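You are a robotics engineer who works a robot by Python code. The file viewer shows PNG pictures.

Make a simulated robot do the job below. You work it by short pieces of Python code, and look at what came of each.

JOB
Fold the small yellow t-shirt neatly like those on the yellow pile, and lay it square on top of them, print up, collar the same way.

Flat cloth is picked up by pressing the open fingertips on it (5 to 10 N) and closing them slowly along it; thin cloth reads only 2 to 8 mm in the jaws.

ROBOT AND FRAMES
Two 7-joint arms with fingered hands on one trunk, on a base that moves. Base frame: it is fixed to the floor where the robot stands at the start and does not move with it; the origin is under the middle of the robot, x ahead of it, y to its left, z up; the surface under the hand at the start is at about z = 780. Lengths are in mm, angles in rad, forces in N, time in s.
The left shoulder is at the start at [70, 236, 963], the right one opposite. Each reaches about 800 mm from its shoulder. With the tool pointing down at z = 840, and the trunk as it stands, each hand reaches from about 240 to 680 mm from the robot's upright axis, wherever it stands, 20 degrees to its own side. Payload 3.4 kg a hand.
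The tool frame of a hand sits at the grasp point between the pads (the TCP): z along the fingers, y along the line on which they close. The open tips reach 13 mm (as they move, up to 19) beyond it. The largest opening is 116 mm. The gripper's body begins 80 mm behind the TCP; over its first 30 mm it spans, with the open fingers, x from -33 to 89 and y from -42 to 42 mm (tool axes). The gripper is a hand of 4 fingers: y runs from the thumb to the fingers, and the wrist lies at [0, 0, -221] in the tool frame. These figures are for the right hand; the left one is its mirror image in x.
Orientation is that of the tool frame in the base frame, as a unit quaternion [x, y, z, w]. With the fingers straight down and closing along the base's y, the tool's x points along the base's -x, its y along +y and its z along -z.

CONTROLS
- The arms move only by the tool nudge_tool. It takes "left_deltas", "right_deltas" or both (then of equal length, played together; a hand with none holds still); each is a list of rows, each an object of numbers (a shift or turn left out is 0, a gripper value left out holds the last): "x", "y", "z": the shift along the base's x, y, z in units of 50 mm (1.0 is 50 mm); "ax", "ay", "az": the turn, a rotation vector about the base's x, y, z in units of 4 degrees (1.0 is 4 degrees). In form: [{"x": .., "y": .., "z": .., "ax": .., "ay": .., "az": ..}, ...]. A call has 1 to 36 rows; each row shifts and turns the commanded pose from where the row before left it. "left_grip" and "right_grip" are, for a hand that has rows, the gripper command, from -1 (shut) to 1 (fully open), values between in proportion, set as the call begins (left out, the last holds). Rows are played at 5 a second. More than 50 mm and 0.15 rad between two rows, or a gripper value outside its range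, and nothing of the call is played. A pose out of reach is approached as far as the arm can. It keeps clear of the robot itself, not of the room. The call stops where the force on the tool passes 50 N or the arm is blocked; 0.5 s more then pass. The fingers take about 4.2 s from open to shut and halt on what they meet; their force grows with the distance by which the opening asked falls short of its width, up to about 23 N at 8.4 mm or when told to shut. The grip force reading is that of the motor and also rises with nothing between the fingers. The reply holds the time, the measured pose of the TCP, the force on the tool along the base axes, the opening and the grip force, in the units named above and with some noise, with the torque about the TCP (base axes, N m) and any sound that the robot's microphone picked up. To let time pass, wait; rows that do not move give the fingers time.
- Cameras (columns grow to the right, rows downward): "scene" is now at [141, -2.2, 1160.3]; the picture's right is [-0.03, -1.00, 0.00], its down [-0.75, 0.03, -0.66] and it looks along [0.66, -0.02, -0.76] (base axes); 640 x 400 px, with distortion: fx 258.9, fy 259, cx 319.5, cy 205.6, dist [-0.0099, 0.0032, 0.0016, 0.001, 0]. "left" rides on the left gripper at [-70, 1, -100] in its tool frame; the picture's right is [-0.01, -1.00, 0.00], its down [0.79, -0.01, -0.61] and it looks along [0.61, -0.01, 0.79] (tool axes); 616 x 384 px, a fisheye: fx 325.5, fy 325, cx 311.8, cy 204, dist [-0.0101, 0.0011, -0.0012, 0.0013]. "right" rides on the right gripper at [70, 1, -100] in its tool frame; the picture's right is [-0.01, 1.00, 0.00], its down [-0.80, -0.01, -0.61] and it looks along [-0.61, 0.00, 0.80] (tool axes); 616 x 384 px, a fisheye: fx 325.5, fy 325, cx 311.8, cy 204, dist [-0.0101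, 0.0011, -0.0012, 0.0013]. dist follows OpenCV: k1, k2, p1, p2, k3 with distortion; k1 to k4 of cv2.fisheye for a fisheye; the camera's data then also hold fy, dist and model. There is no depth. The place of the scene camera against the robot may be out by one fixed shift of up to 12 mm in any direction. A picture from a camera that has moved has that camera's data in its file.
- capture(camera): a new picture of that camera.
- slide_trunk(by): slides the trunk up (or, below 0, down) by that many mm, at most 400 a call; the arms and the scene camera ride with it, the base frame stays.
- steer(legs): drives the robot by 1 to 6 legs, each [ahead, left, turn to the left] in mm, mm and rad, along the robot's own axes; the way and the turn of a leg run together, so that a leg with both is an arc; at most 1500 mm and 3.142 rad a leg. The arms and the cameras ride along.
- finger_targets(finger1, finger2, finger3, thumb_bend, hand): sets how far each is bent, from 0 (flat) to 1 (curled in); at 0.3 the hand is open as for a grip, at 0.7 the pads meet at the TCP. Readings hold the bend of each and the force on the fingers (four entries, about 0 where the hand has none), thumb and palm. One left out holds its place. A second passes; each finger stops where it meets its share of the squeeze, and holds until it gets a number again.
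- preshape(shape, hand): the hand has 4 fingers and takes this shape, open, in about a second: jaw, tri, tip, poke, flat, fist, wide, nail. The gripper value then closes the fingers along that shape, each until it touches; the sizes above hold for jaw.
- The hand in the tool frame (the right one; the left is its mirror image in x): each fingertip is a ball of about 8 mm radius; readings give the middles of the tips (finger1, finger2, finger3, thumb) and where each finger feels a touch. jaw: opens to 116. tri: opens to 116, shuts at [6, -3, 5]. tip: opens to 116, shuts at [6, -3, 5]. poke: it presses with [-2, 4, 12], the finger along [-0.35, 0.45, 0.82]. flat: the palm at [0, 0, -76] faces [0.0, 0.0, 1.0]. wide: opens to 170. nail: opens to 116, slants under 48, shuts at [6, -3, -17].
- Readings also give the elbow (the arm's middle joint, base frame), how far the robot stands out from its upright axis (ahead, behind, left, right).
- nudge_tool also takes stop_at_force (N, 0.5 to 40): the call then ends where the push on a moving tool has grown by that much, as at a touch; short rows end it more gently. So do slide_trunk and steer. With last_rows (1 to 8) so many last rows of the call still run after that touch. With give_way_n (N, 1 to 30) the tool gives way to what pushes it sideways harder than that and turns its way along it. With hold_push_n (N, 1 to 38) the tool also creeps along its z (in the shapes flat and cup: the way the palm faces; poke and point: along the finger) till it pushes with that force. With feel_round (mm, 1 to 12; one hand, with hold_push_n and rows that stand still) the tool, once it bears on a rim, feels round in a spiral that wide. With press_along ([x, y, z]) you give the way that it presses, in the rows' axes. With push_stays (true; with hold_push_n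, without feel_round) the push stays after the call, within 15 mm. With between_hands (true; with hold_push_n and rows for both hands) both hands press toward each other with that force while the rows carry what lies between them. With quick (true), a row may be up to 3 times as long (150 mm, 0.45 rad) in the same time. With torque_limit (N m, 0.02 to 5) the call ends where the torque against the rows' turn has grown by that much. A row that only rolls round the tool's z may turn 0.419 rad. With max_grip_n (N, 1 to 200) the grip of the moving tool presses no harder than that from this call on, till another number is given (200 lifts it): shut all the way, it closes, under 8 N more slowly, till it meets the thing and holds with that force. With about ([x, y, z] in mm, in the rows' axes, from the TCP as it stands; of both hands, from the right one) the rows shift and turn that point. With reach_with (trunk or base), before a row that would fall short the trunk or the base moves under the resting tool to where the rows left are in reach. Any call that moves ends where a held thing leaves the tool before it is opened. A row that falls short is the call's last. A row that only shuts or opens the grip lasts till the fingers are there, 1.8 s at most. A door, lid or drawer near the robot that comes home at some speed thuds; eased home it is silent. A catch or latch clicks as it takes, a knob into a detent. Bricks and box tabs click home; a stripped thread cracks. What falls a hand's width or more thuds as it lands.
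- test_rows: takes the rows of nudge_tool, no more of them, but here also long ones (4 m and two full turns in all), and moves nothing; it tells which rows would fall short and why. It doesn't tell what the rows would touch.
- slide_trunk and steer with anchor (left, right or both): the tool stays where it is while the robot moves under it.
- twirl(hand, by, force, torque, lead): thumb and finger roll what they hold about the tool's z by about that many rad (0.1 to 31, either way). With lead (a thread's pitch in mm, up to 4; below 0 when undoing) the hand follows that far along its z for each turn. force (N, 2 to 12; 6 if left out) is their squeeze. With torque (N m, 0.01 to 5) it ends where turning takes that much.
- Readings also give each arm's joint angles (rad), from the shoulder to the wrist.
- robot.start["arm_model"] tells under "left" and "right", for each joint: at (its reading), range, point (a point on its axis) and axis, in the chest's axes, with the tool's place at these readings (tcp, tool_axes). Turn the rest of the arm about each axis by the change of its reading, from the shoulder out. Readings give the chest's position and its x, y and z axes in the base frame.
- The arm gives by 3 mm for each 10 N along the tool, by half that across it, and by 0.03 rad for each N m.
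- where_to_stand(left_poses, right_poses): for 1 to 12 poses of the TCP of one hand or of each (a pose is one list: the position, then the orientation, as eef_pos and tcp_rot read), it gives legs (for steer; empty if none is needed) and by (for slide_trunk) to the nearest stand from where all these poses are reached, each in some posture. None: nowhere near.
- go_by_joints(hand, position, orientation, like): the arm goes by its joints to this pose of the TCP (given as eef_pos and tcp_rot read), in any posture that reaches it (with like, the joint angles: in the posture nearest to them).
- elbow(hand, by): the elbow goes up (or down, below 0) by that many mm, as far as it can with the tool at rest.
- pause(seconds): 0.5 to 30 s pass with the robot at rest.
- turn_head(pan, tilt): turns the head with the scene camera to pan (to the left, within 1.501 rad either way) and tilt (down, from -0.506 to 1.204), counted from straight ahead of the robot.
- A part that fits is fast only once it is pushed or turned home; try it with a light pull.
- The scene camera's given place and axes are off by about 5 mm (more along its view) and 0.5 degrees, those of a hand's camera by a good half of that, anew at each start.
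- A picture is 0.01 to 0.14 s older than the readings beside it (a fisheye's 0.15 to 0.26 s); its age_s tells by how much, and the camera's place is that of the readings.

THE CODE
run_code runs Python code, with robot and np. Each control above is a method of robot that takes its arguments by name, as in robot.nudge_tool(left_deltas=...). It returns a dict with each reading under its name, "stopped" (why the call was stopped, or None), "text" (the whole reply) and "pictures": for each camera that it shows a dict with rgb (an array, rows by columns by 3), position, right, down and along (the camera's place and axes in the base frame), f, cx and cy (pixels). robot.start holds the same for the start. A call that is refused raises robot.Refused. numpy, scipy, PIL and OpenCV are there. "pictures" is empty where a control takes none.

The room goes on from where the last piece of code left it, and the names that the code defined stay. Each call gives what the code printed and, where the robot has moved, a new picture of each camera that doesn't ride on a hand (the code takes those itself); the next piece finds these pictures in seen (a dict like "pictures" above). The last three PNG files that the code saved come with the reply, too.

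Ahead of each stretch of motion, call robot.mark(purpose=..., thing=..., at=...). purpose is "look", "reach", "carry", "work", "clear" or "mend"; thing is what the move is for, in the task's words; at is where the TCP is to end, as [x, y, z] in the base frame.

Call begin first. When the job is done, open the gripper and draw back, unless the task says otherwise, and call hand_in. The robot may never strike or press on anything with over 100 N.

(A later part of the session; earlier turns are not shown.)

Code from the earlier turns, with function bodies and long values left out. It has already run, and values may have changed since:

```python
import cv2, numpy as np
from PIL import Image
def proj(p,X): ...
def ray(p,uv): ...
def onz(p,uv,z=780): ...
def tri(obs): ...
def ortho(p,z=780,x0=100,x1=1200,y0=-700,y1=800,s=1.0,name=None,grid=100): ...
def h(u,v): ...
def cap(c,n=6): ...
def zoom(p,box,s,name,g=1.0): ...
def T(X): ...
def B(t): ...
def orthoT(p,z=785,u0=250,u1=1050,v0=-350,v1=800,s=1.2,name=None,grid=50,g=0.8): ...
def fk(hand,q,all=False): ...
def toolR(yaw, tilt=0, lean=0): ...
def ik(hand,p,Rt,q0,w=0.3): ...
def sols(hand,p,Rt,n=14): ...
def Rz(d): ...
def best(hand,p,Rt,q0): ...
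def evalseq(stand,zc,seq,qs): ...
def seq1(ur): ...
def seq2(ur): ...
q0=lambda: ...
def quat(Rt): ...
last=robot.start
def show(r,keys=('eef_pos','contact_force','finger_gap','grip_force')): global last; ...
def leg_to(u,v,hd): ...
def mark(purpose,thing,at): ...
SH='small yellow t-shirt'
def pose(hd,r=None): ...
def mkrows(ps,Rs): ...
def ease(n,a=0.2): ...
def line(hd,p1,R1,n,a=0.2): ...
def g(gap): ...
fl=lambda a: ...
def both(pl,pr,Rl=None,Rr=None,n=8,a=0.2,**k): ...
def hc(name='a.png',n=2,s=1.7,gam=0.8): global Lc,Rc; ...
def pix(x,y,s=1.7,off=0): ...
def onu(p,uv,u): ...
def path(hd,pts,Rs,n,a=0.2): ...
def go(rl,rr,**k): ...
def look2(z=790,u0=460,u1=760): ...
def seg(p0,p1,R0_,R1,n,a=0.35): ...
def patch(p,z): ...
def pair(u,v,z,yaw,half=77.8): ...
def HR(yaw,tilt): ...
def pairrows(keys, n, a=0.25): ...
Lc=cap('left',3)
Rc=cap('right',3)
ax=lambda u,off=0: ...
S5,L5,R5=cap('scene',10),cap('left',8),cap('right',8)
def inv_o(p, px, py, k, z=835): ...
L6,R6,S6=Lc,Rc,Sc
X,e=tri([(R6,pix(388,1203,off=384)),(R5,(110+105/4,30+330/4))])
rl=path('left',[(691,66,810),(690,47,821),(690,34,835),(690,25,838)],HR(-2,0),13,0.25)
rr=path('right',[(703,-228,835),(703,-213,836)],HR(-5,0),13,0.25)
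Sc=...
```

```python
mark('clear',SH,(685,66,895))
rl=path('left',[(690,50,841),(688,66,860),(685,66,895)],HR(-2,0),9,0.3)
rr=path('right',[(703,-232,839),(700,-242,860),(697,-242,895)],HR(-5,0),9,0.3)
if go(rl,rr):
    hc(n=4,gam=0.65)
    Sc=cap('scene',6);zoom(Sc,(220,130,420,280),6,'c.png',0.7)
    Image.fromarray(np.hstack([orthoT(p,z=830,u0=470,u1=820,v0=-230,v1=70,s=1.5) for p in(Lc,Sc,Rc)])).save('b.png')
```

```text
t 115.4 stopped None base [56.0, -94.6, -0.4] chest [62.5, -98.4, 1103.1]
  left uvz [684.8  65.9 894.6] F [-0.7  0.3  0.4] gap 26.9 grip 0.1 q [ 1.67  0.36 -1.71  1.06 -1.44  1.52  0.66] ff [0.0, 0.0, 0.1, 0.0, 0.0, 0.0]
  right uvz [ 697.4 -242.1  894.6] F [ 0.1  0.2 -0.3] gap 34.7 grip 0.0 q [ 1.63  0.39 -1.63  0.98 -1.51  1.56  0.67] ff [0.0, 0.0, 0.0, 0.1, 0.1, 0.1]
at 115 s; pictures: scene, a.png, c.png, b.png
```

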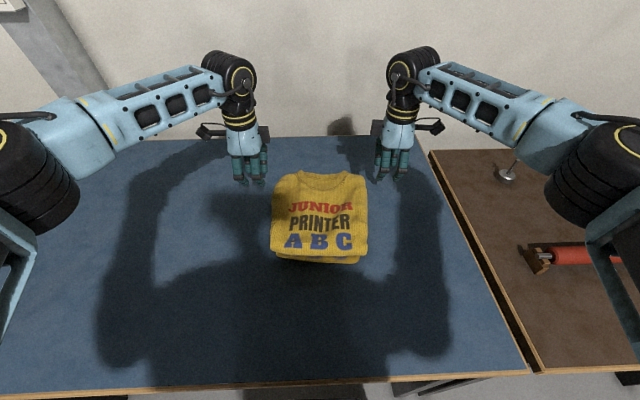

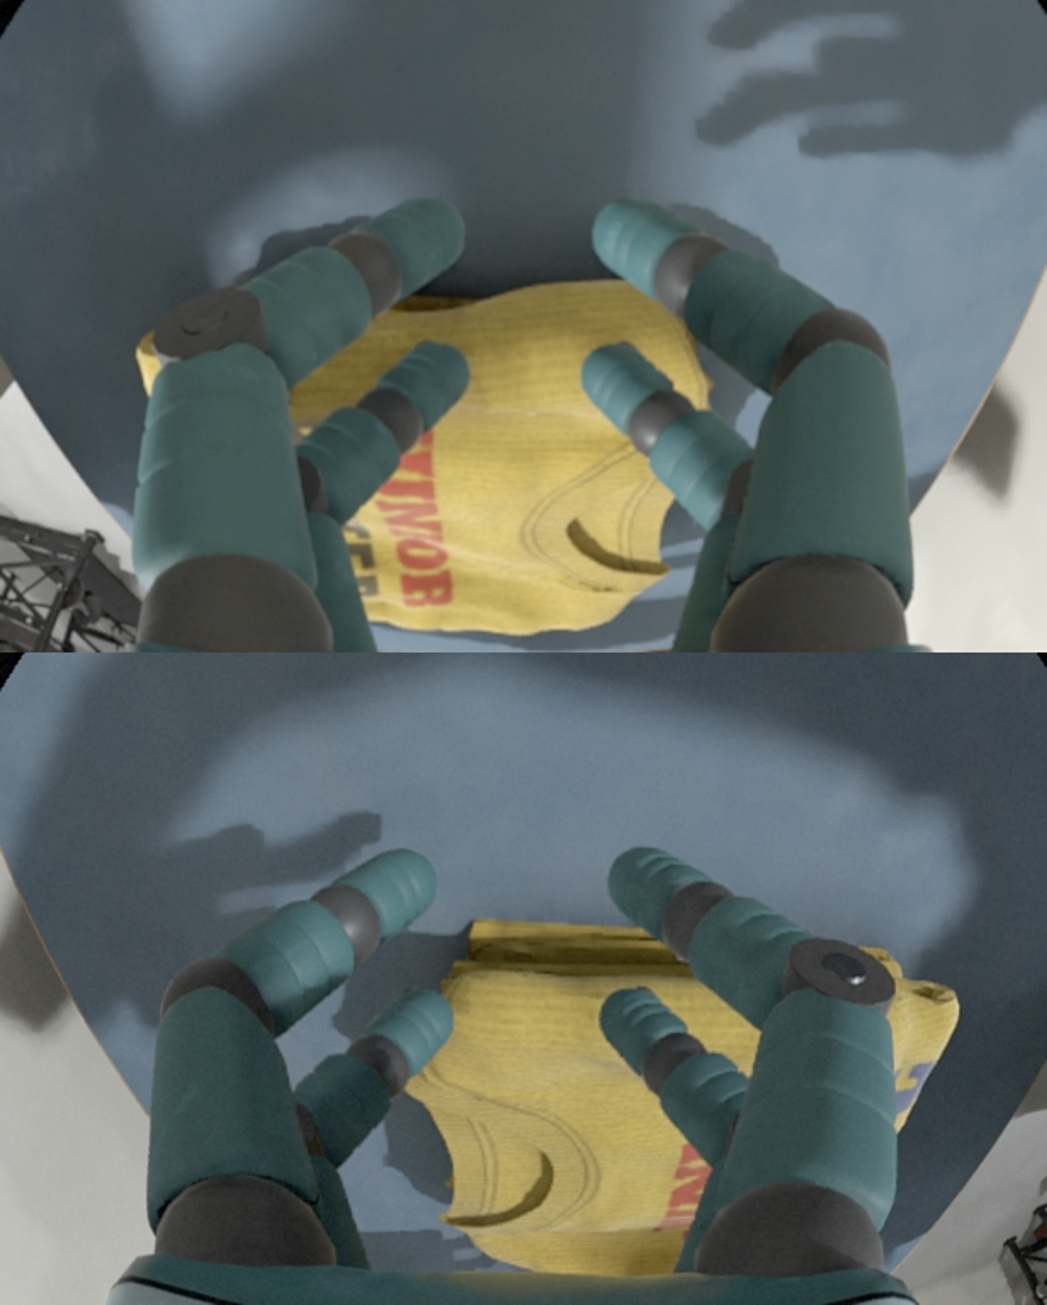

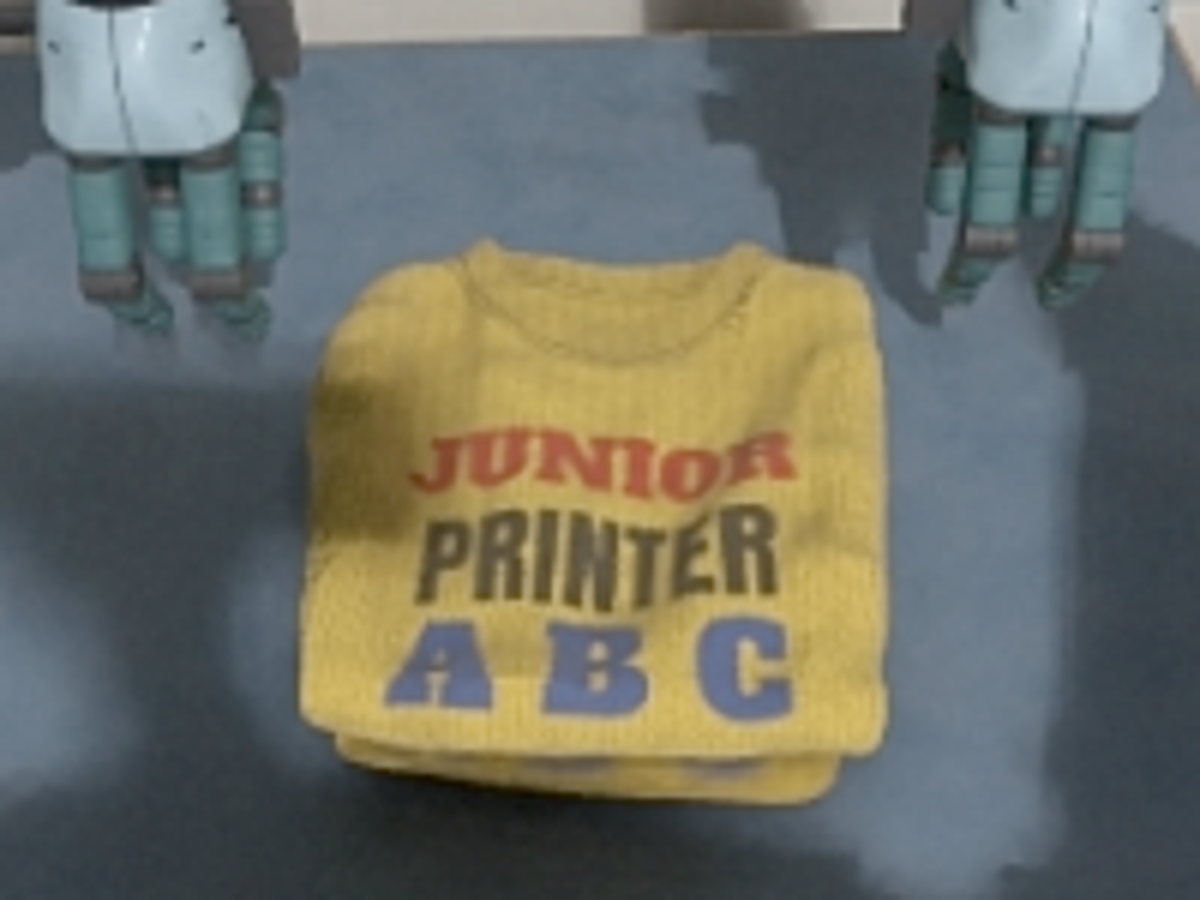

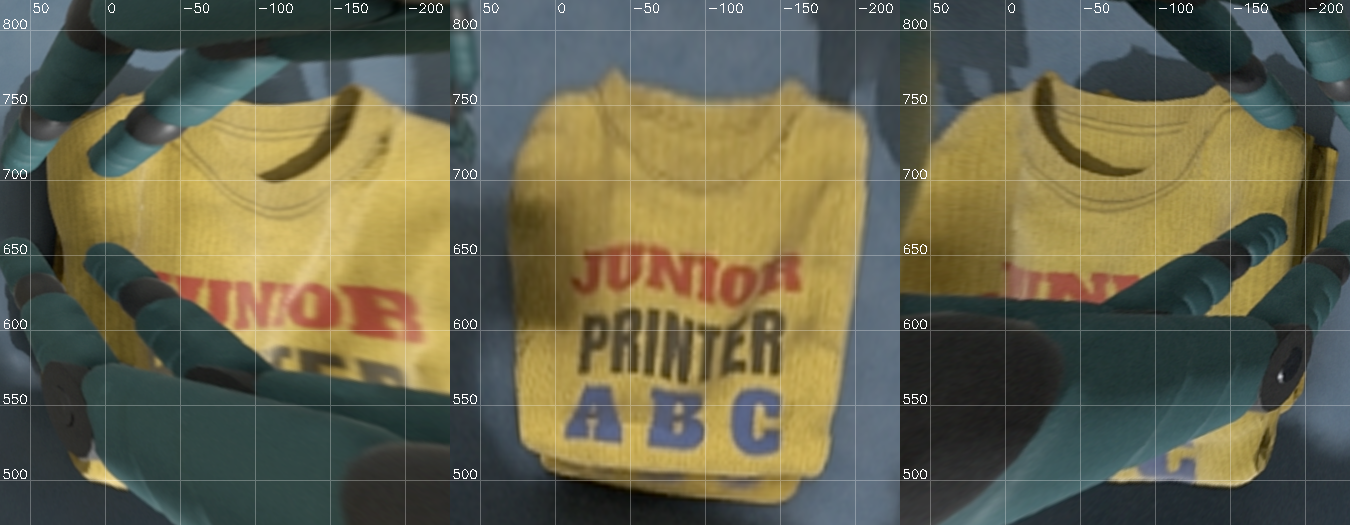

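```python
L7,R7,S7=cap('left',8),cap('right',8),cap('scene',10)
def feat(p,z):
    im=orthoT(p,z=z,u0=490,u1=790,v0=-220,v1=55,s=1,grid=0,g=1).astype('f4')+3
    c=np.dstack([im[...,0]/im.sum(2),im[...,2]/im.sum(2)])
    ok=(im[...,0]>im[...,1]*0.75).astype('f4')
    return cv2.GaussianBlur(c,(0,0),1.0),ok
zs=np.arange(818,868,2)
for n,(u,v) in dict(J=(640,-25),N=(640,-80),R=(640,-150),P=(588,-28),I=(588,-72),T=(585,-103),R2=(588,-138),A=(540,-27),B=(538,-80),C=(538,-135)).items():
    out=[]
    for a,b in((S7,L5),(S7,R5),(S7,L7)):
        sc=[]
        for z in zs:
            (A_,oa),(B_,ob)=feat(a,z),feat(b,z); r0=790-u;c0=55-v; sl=(slice(r0-18,r0+18),slice(c0-18,c0+18))
            if ob[sl].mean()<0.75: sc.append(-1);continue
            x=A_[sl]-A_[sl].mean((0,1));y=B_[sl]-B_[sl].mean((0,1)); sc.append(float((x*y).sum()/np.sqrt((x*x).sum()*(y*y).sum())))
        i=int(np.argmax(sc)); out.append((int(zs[i]),round(sc[i],2)))
    print(n,out)
im=orthoT(S7,z=834,u0=470,u1=810,v0=-240,v1=80,s=3,grid=0)
pile=np.array([[527,14],[545,18],[735,13],[752,-5],[762,-35],[746,-88],[755,-140],[737,-183],[722,-187],[540,-171],[515,-160],[514,-110],[519,-40]])
cv2.polylines(im,[np.c_[(80-pile[:,1])*3,(810-pile[:,0])*3].astype('i4')],True,(255,0,255),1)
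Image.fromarray(im).save('a.png')
```

```text
J [(866, 0.58), (864, -0.32), (832, 0.08)]
N [(838, 0.33), (846, 0.53), (844, 0.68)]
R [(862, 0.23), (818, 0.19), (842, 0.64)]
P [(824, 0.54), (826, 0.51), (818, 0.24)]
I [(858, 0.42), (818, 0.13), (818, -1)]
T [(824, 0.21), (860, 0.64), (818, -1)]
R2 [(864, -0.43), (830, 0.42), (852, 0.42)]
A [(836, 0.81), (848, 0.75), (818, -1)]
B [(842, 0.75), (850, 0.67), (818, -1)]
C [(842, 0.9), (848, 0.64), (860, -0.32)]
at 115 s; pictures: a.png
```

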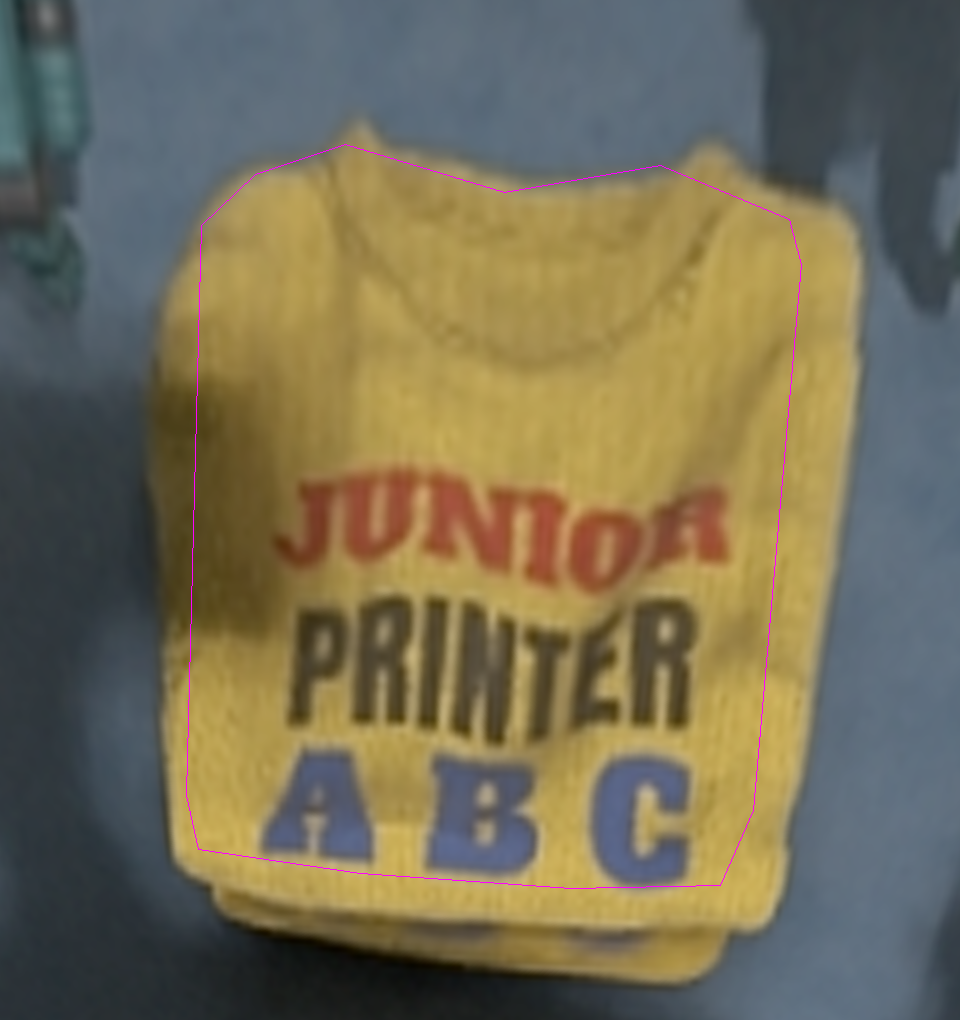

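```python
mark('clear',SH,(520,135,985))
rl=line('left',(520,135,985),HR(0,10),12,0.3);rr=line('right',(520,-275,985),HR(0,10),12,0.3)
go(rl,rr,left_grip=1,right_grip=1)
Sc=cap('scene',8);zoom(Sc,(220,130,420,280),6,'c.png',0.8)
print(last['left_finger_gap'],last['right_finger_gap'])
```

```text
t 118.3 stopped None base [56.0, -94.6, -0.4] chest [61.1, -97.7, 1102.9]
  left uvz [519.2 135.2 985.1] F [-0.5  0.6 -0.5] gap 115.6 grip 0.2 q [ 1.95  1.04 -1.65  2.12 -1.43  1.6   1.08] ff [0.0, 0.0, 0.0, 0.1, 0.0, 0.0]
  right uvz [ 518.9 -274.9  985. ] F [ 0.8  0.4 -0.7] gap 115.9 grip 0.1 q [ 1.84  1.04 -1.53  2.11 -1.46  1.65  1.07] ff [0.0, 0.0, 0.1, 0.2, 0.0, 0.0]
115.6 115.9
at 118 s; pictures: scene, c.png
```

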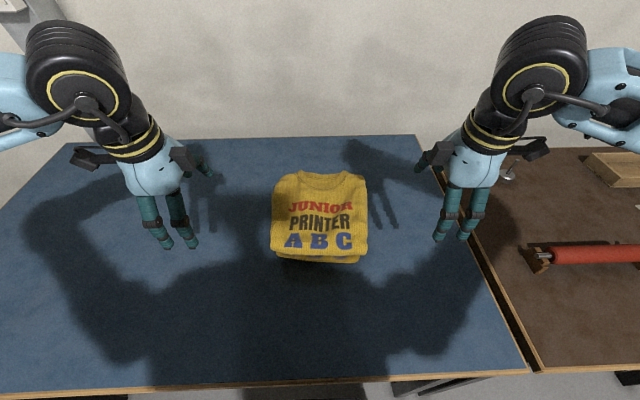

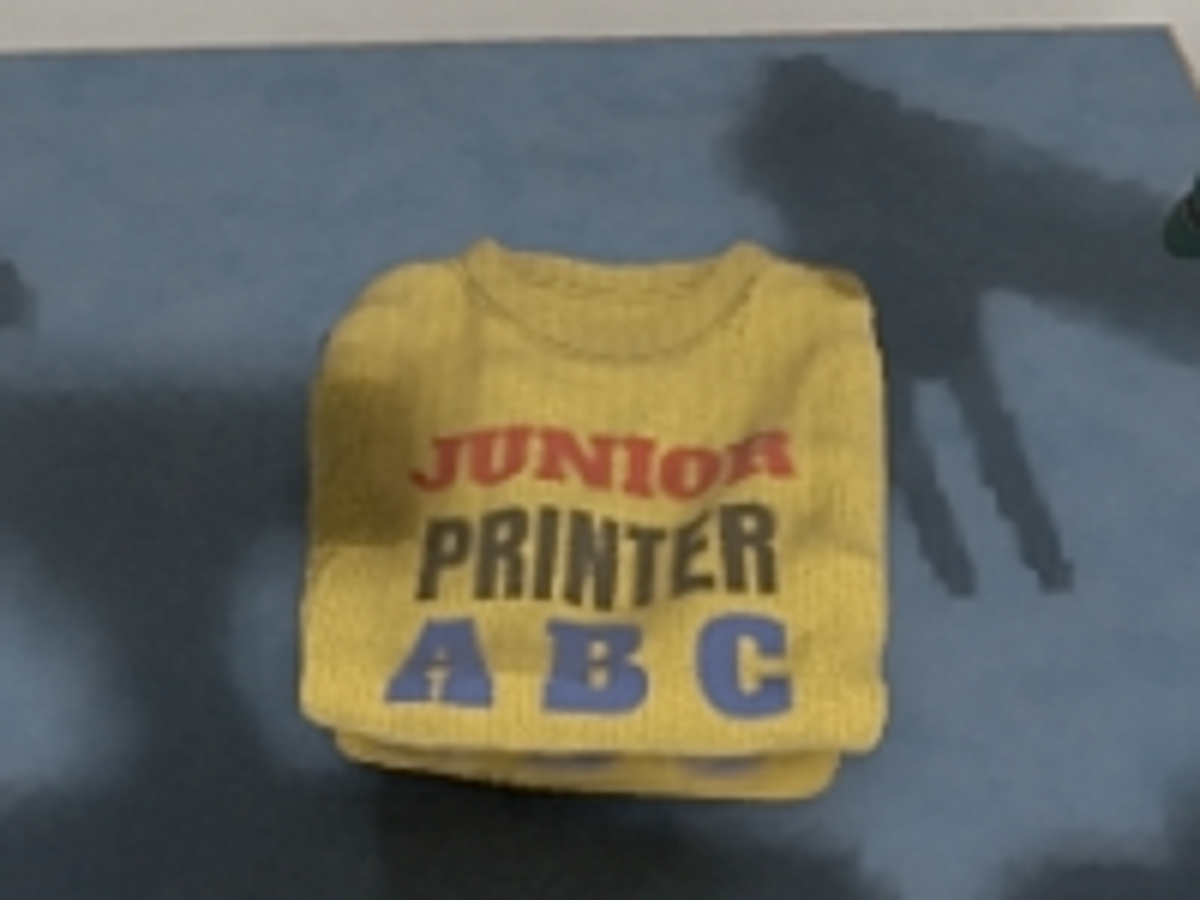

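Request:
hand_in()

```text
Handed in.
```

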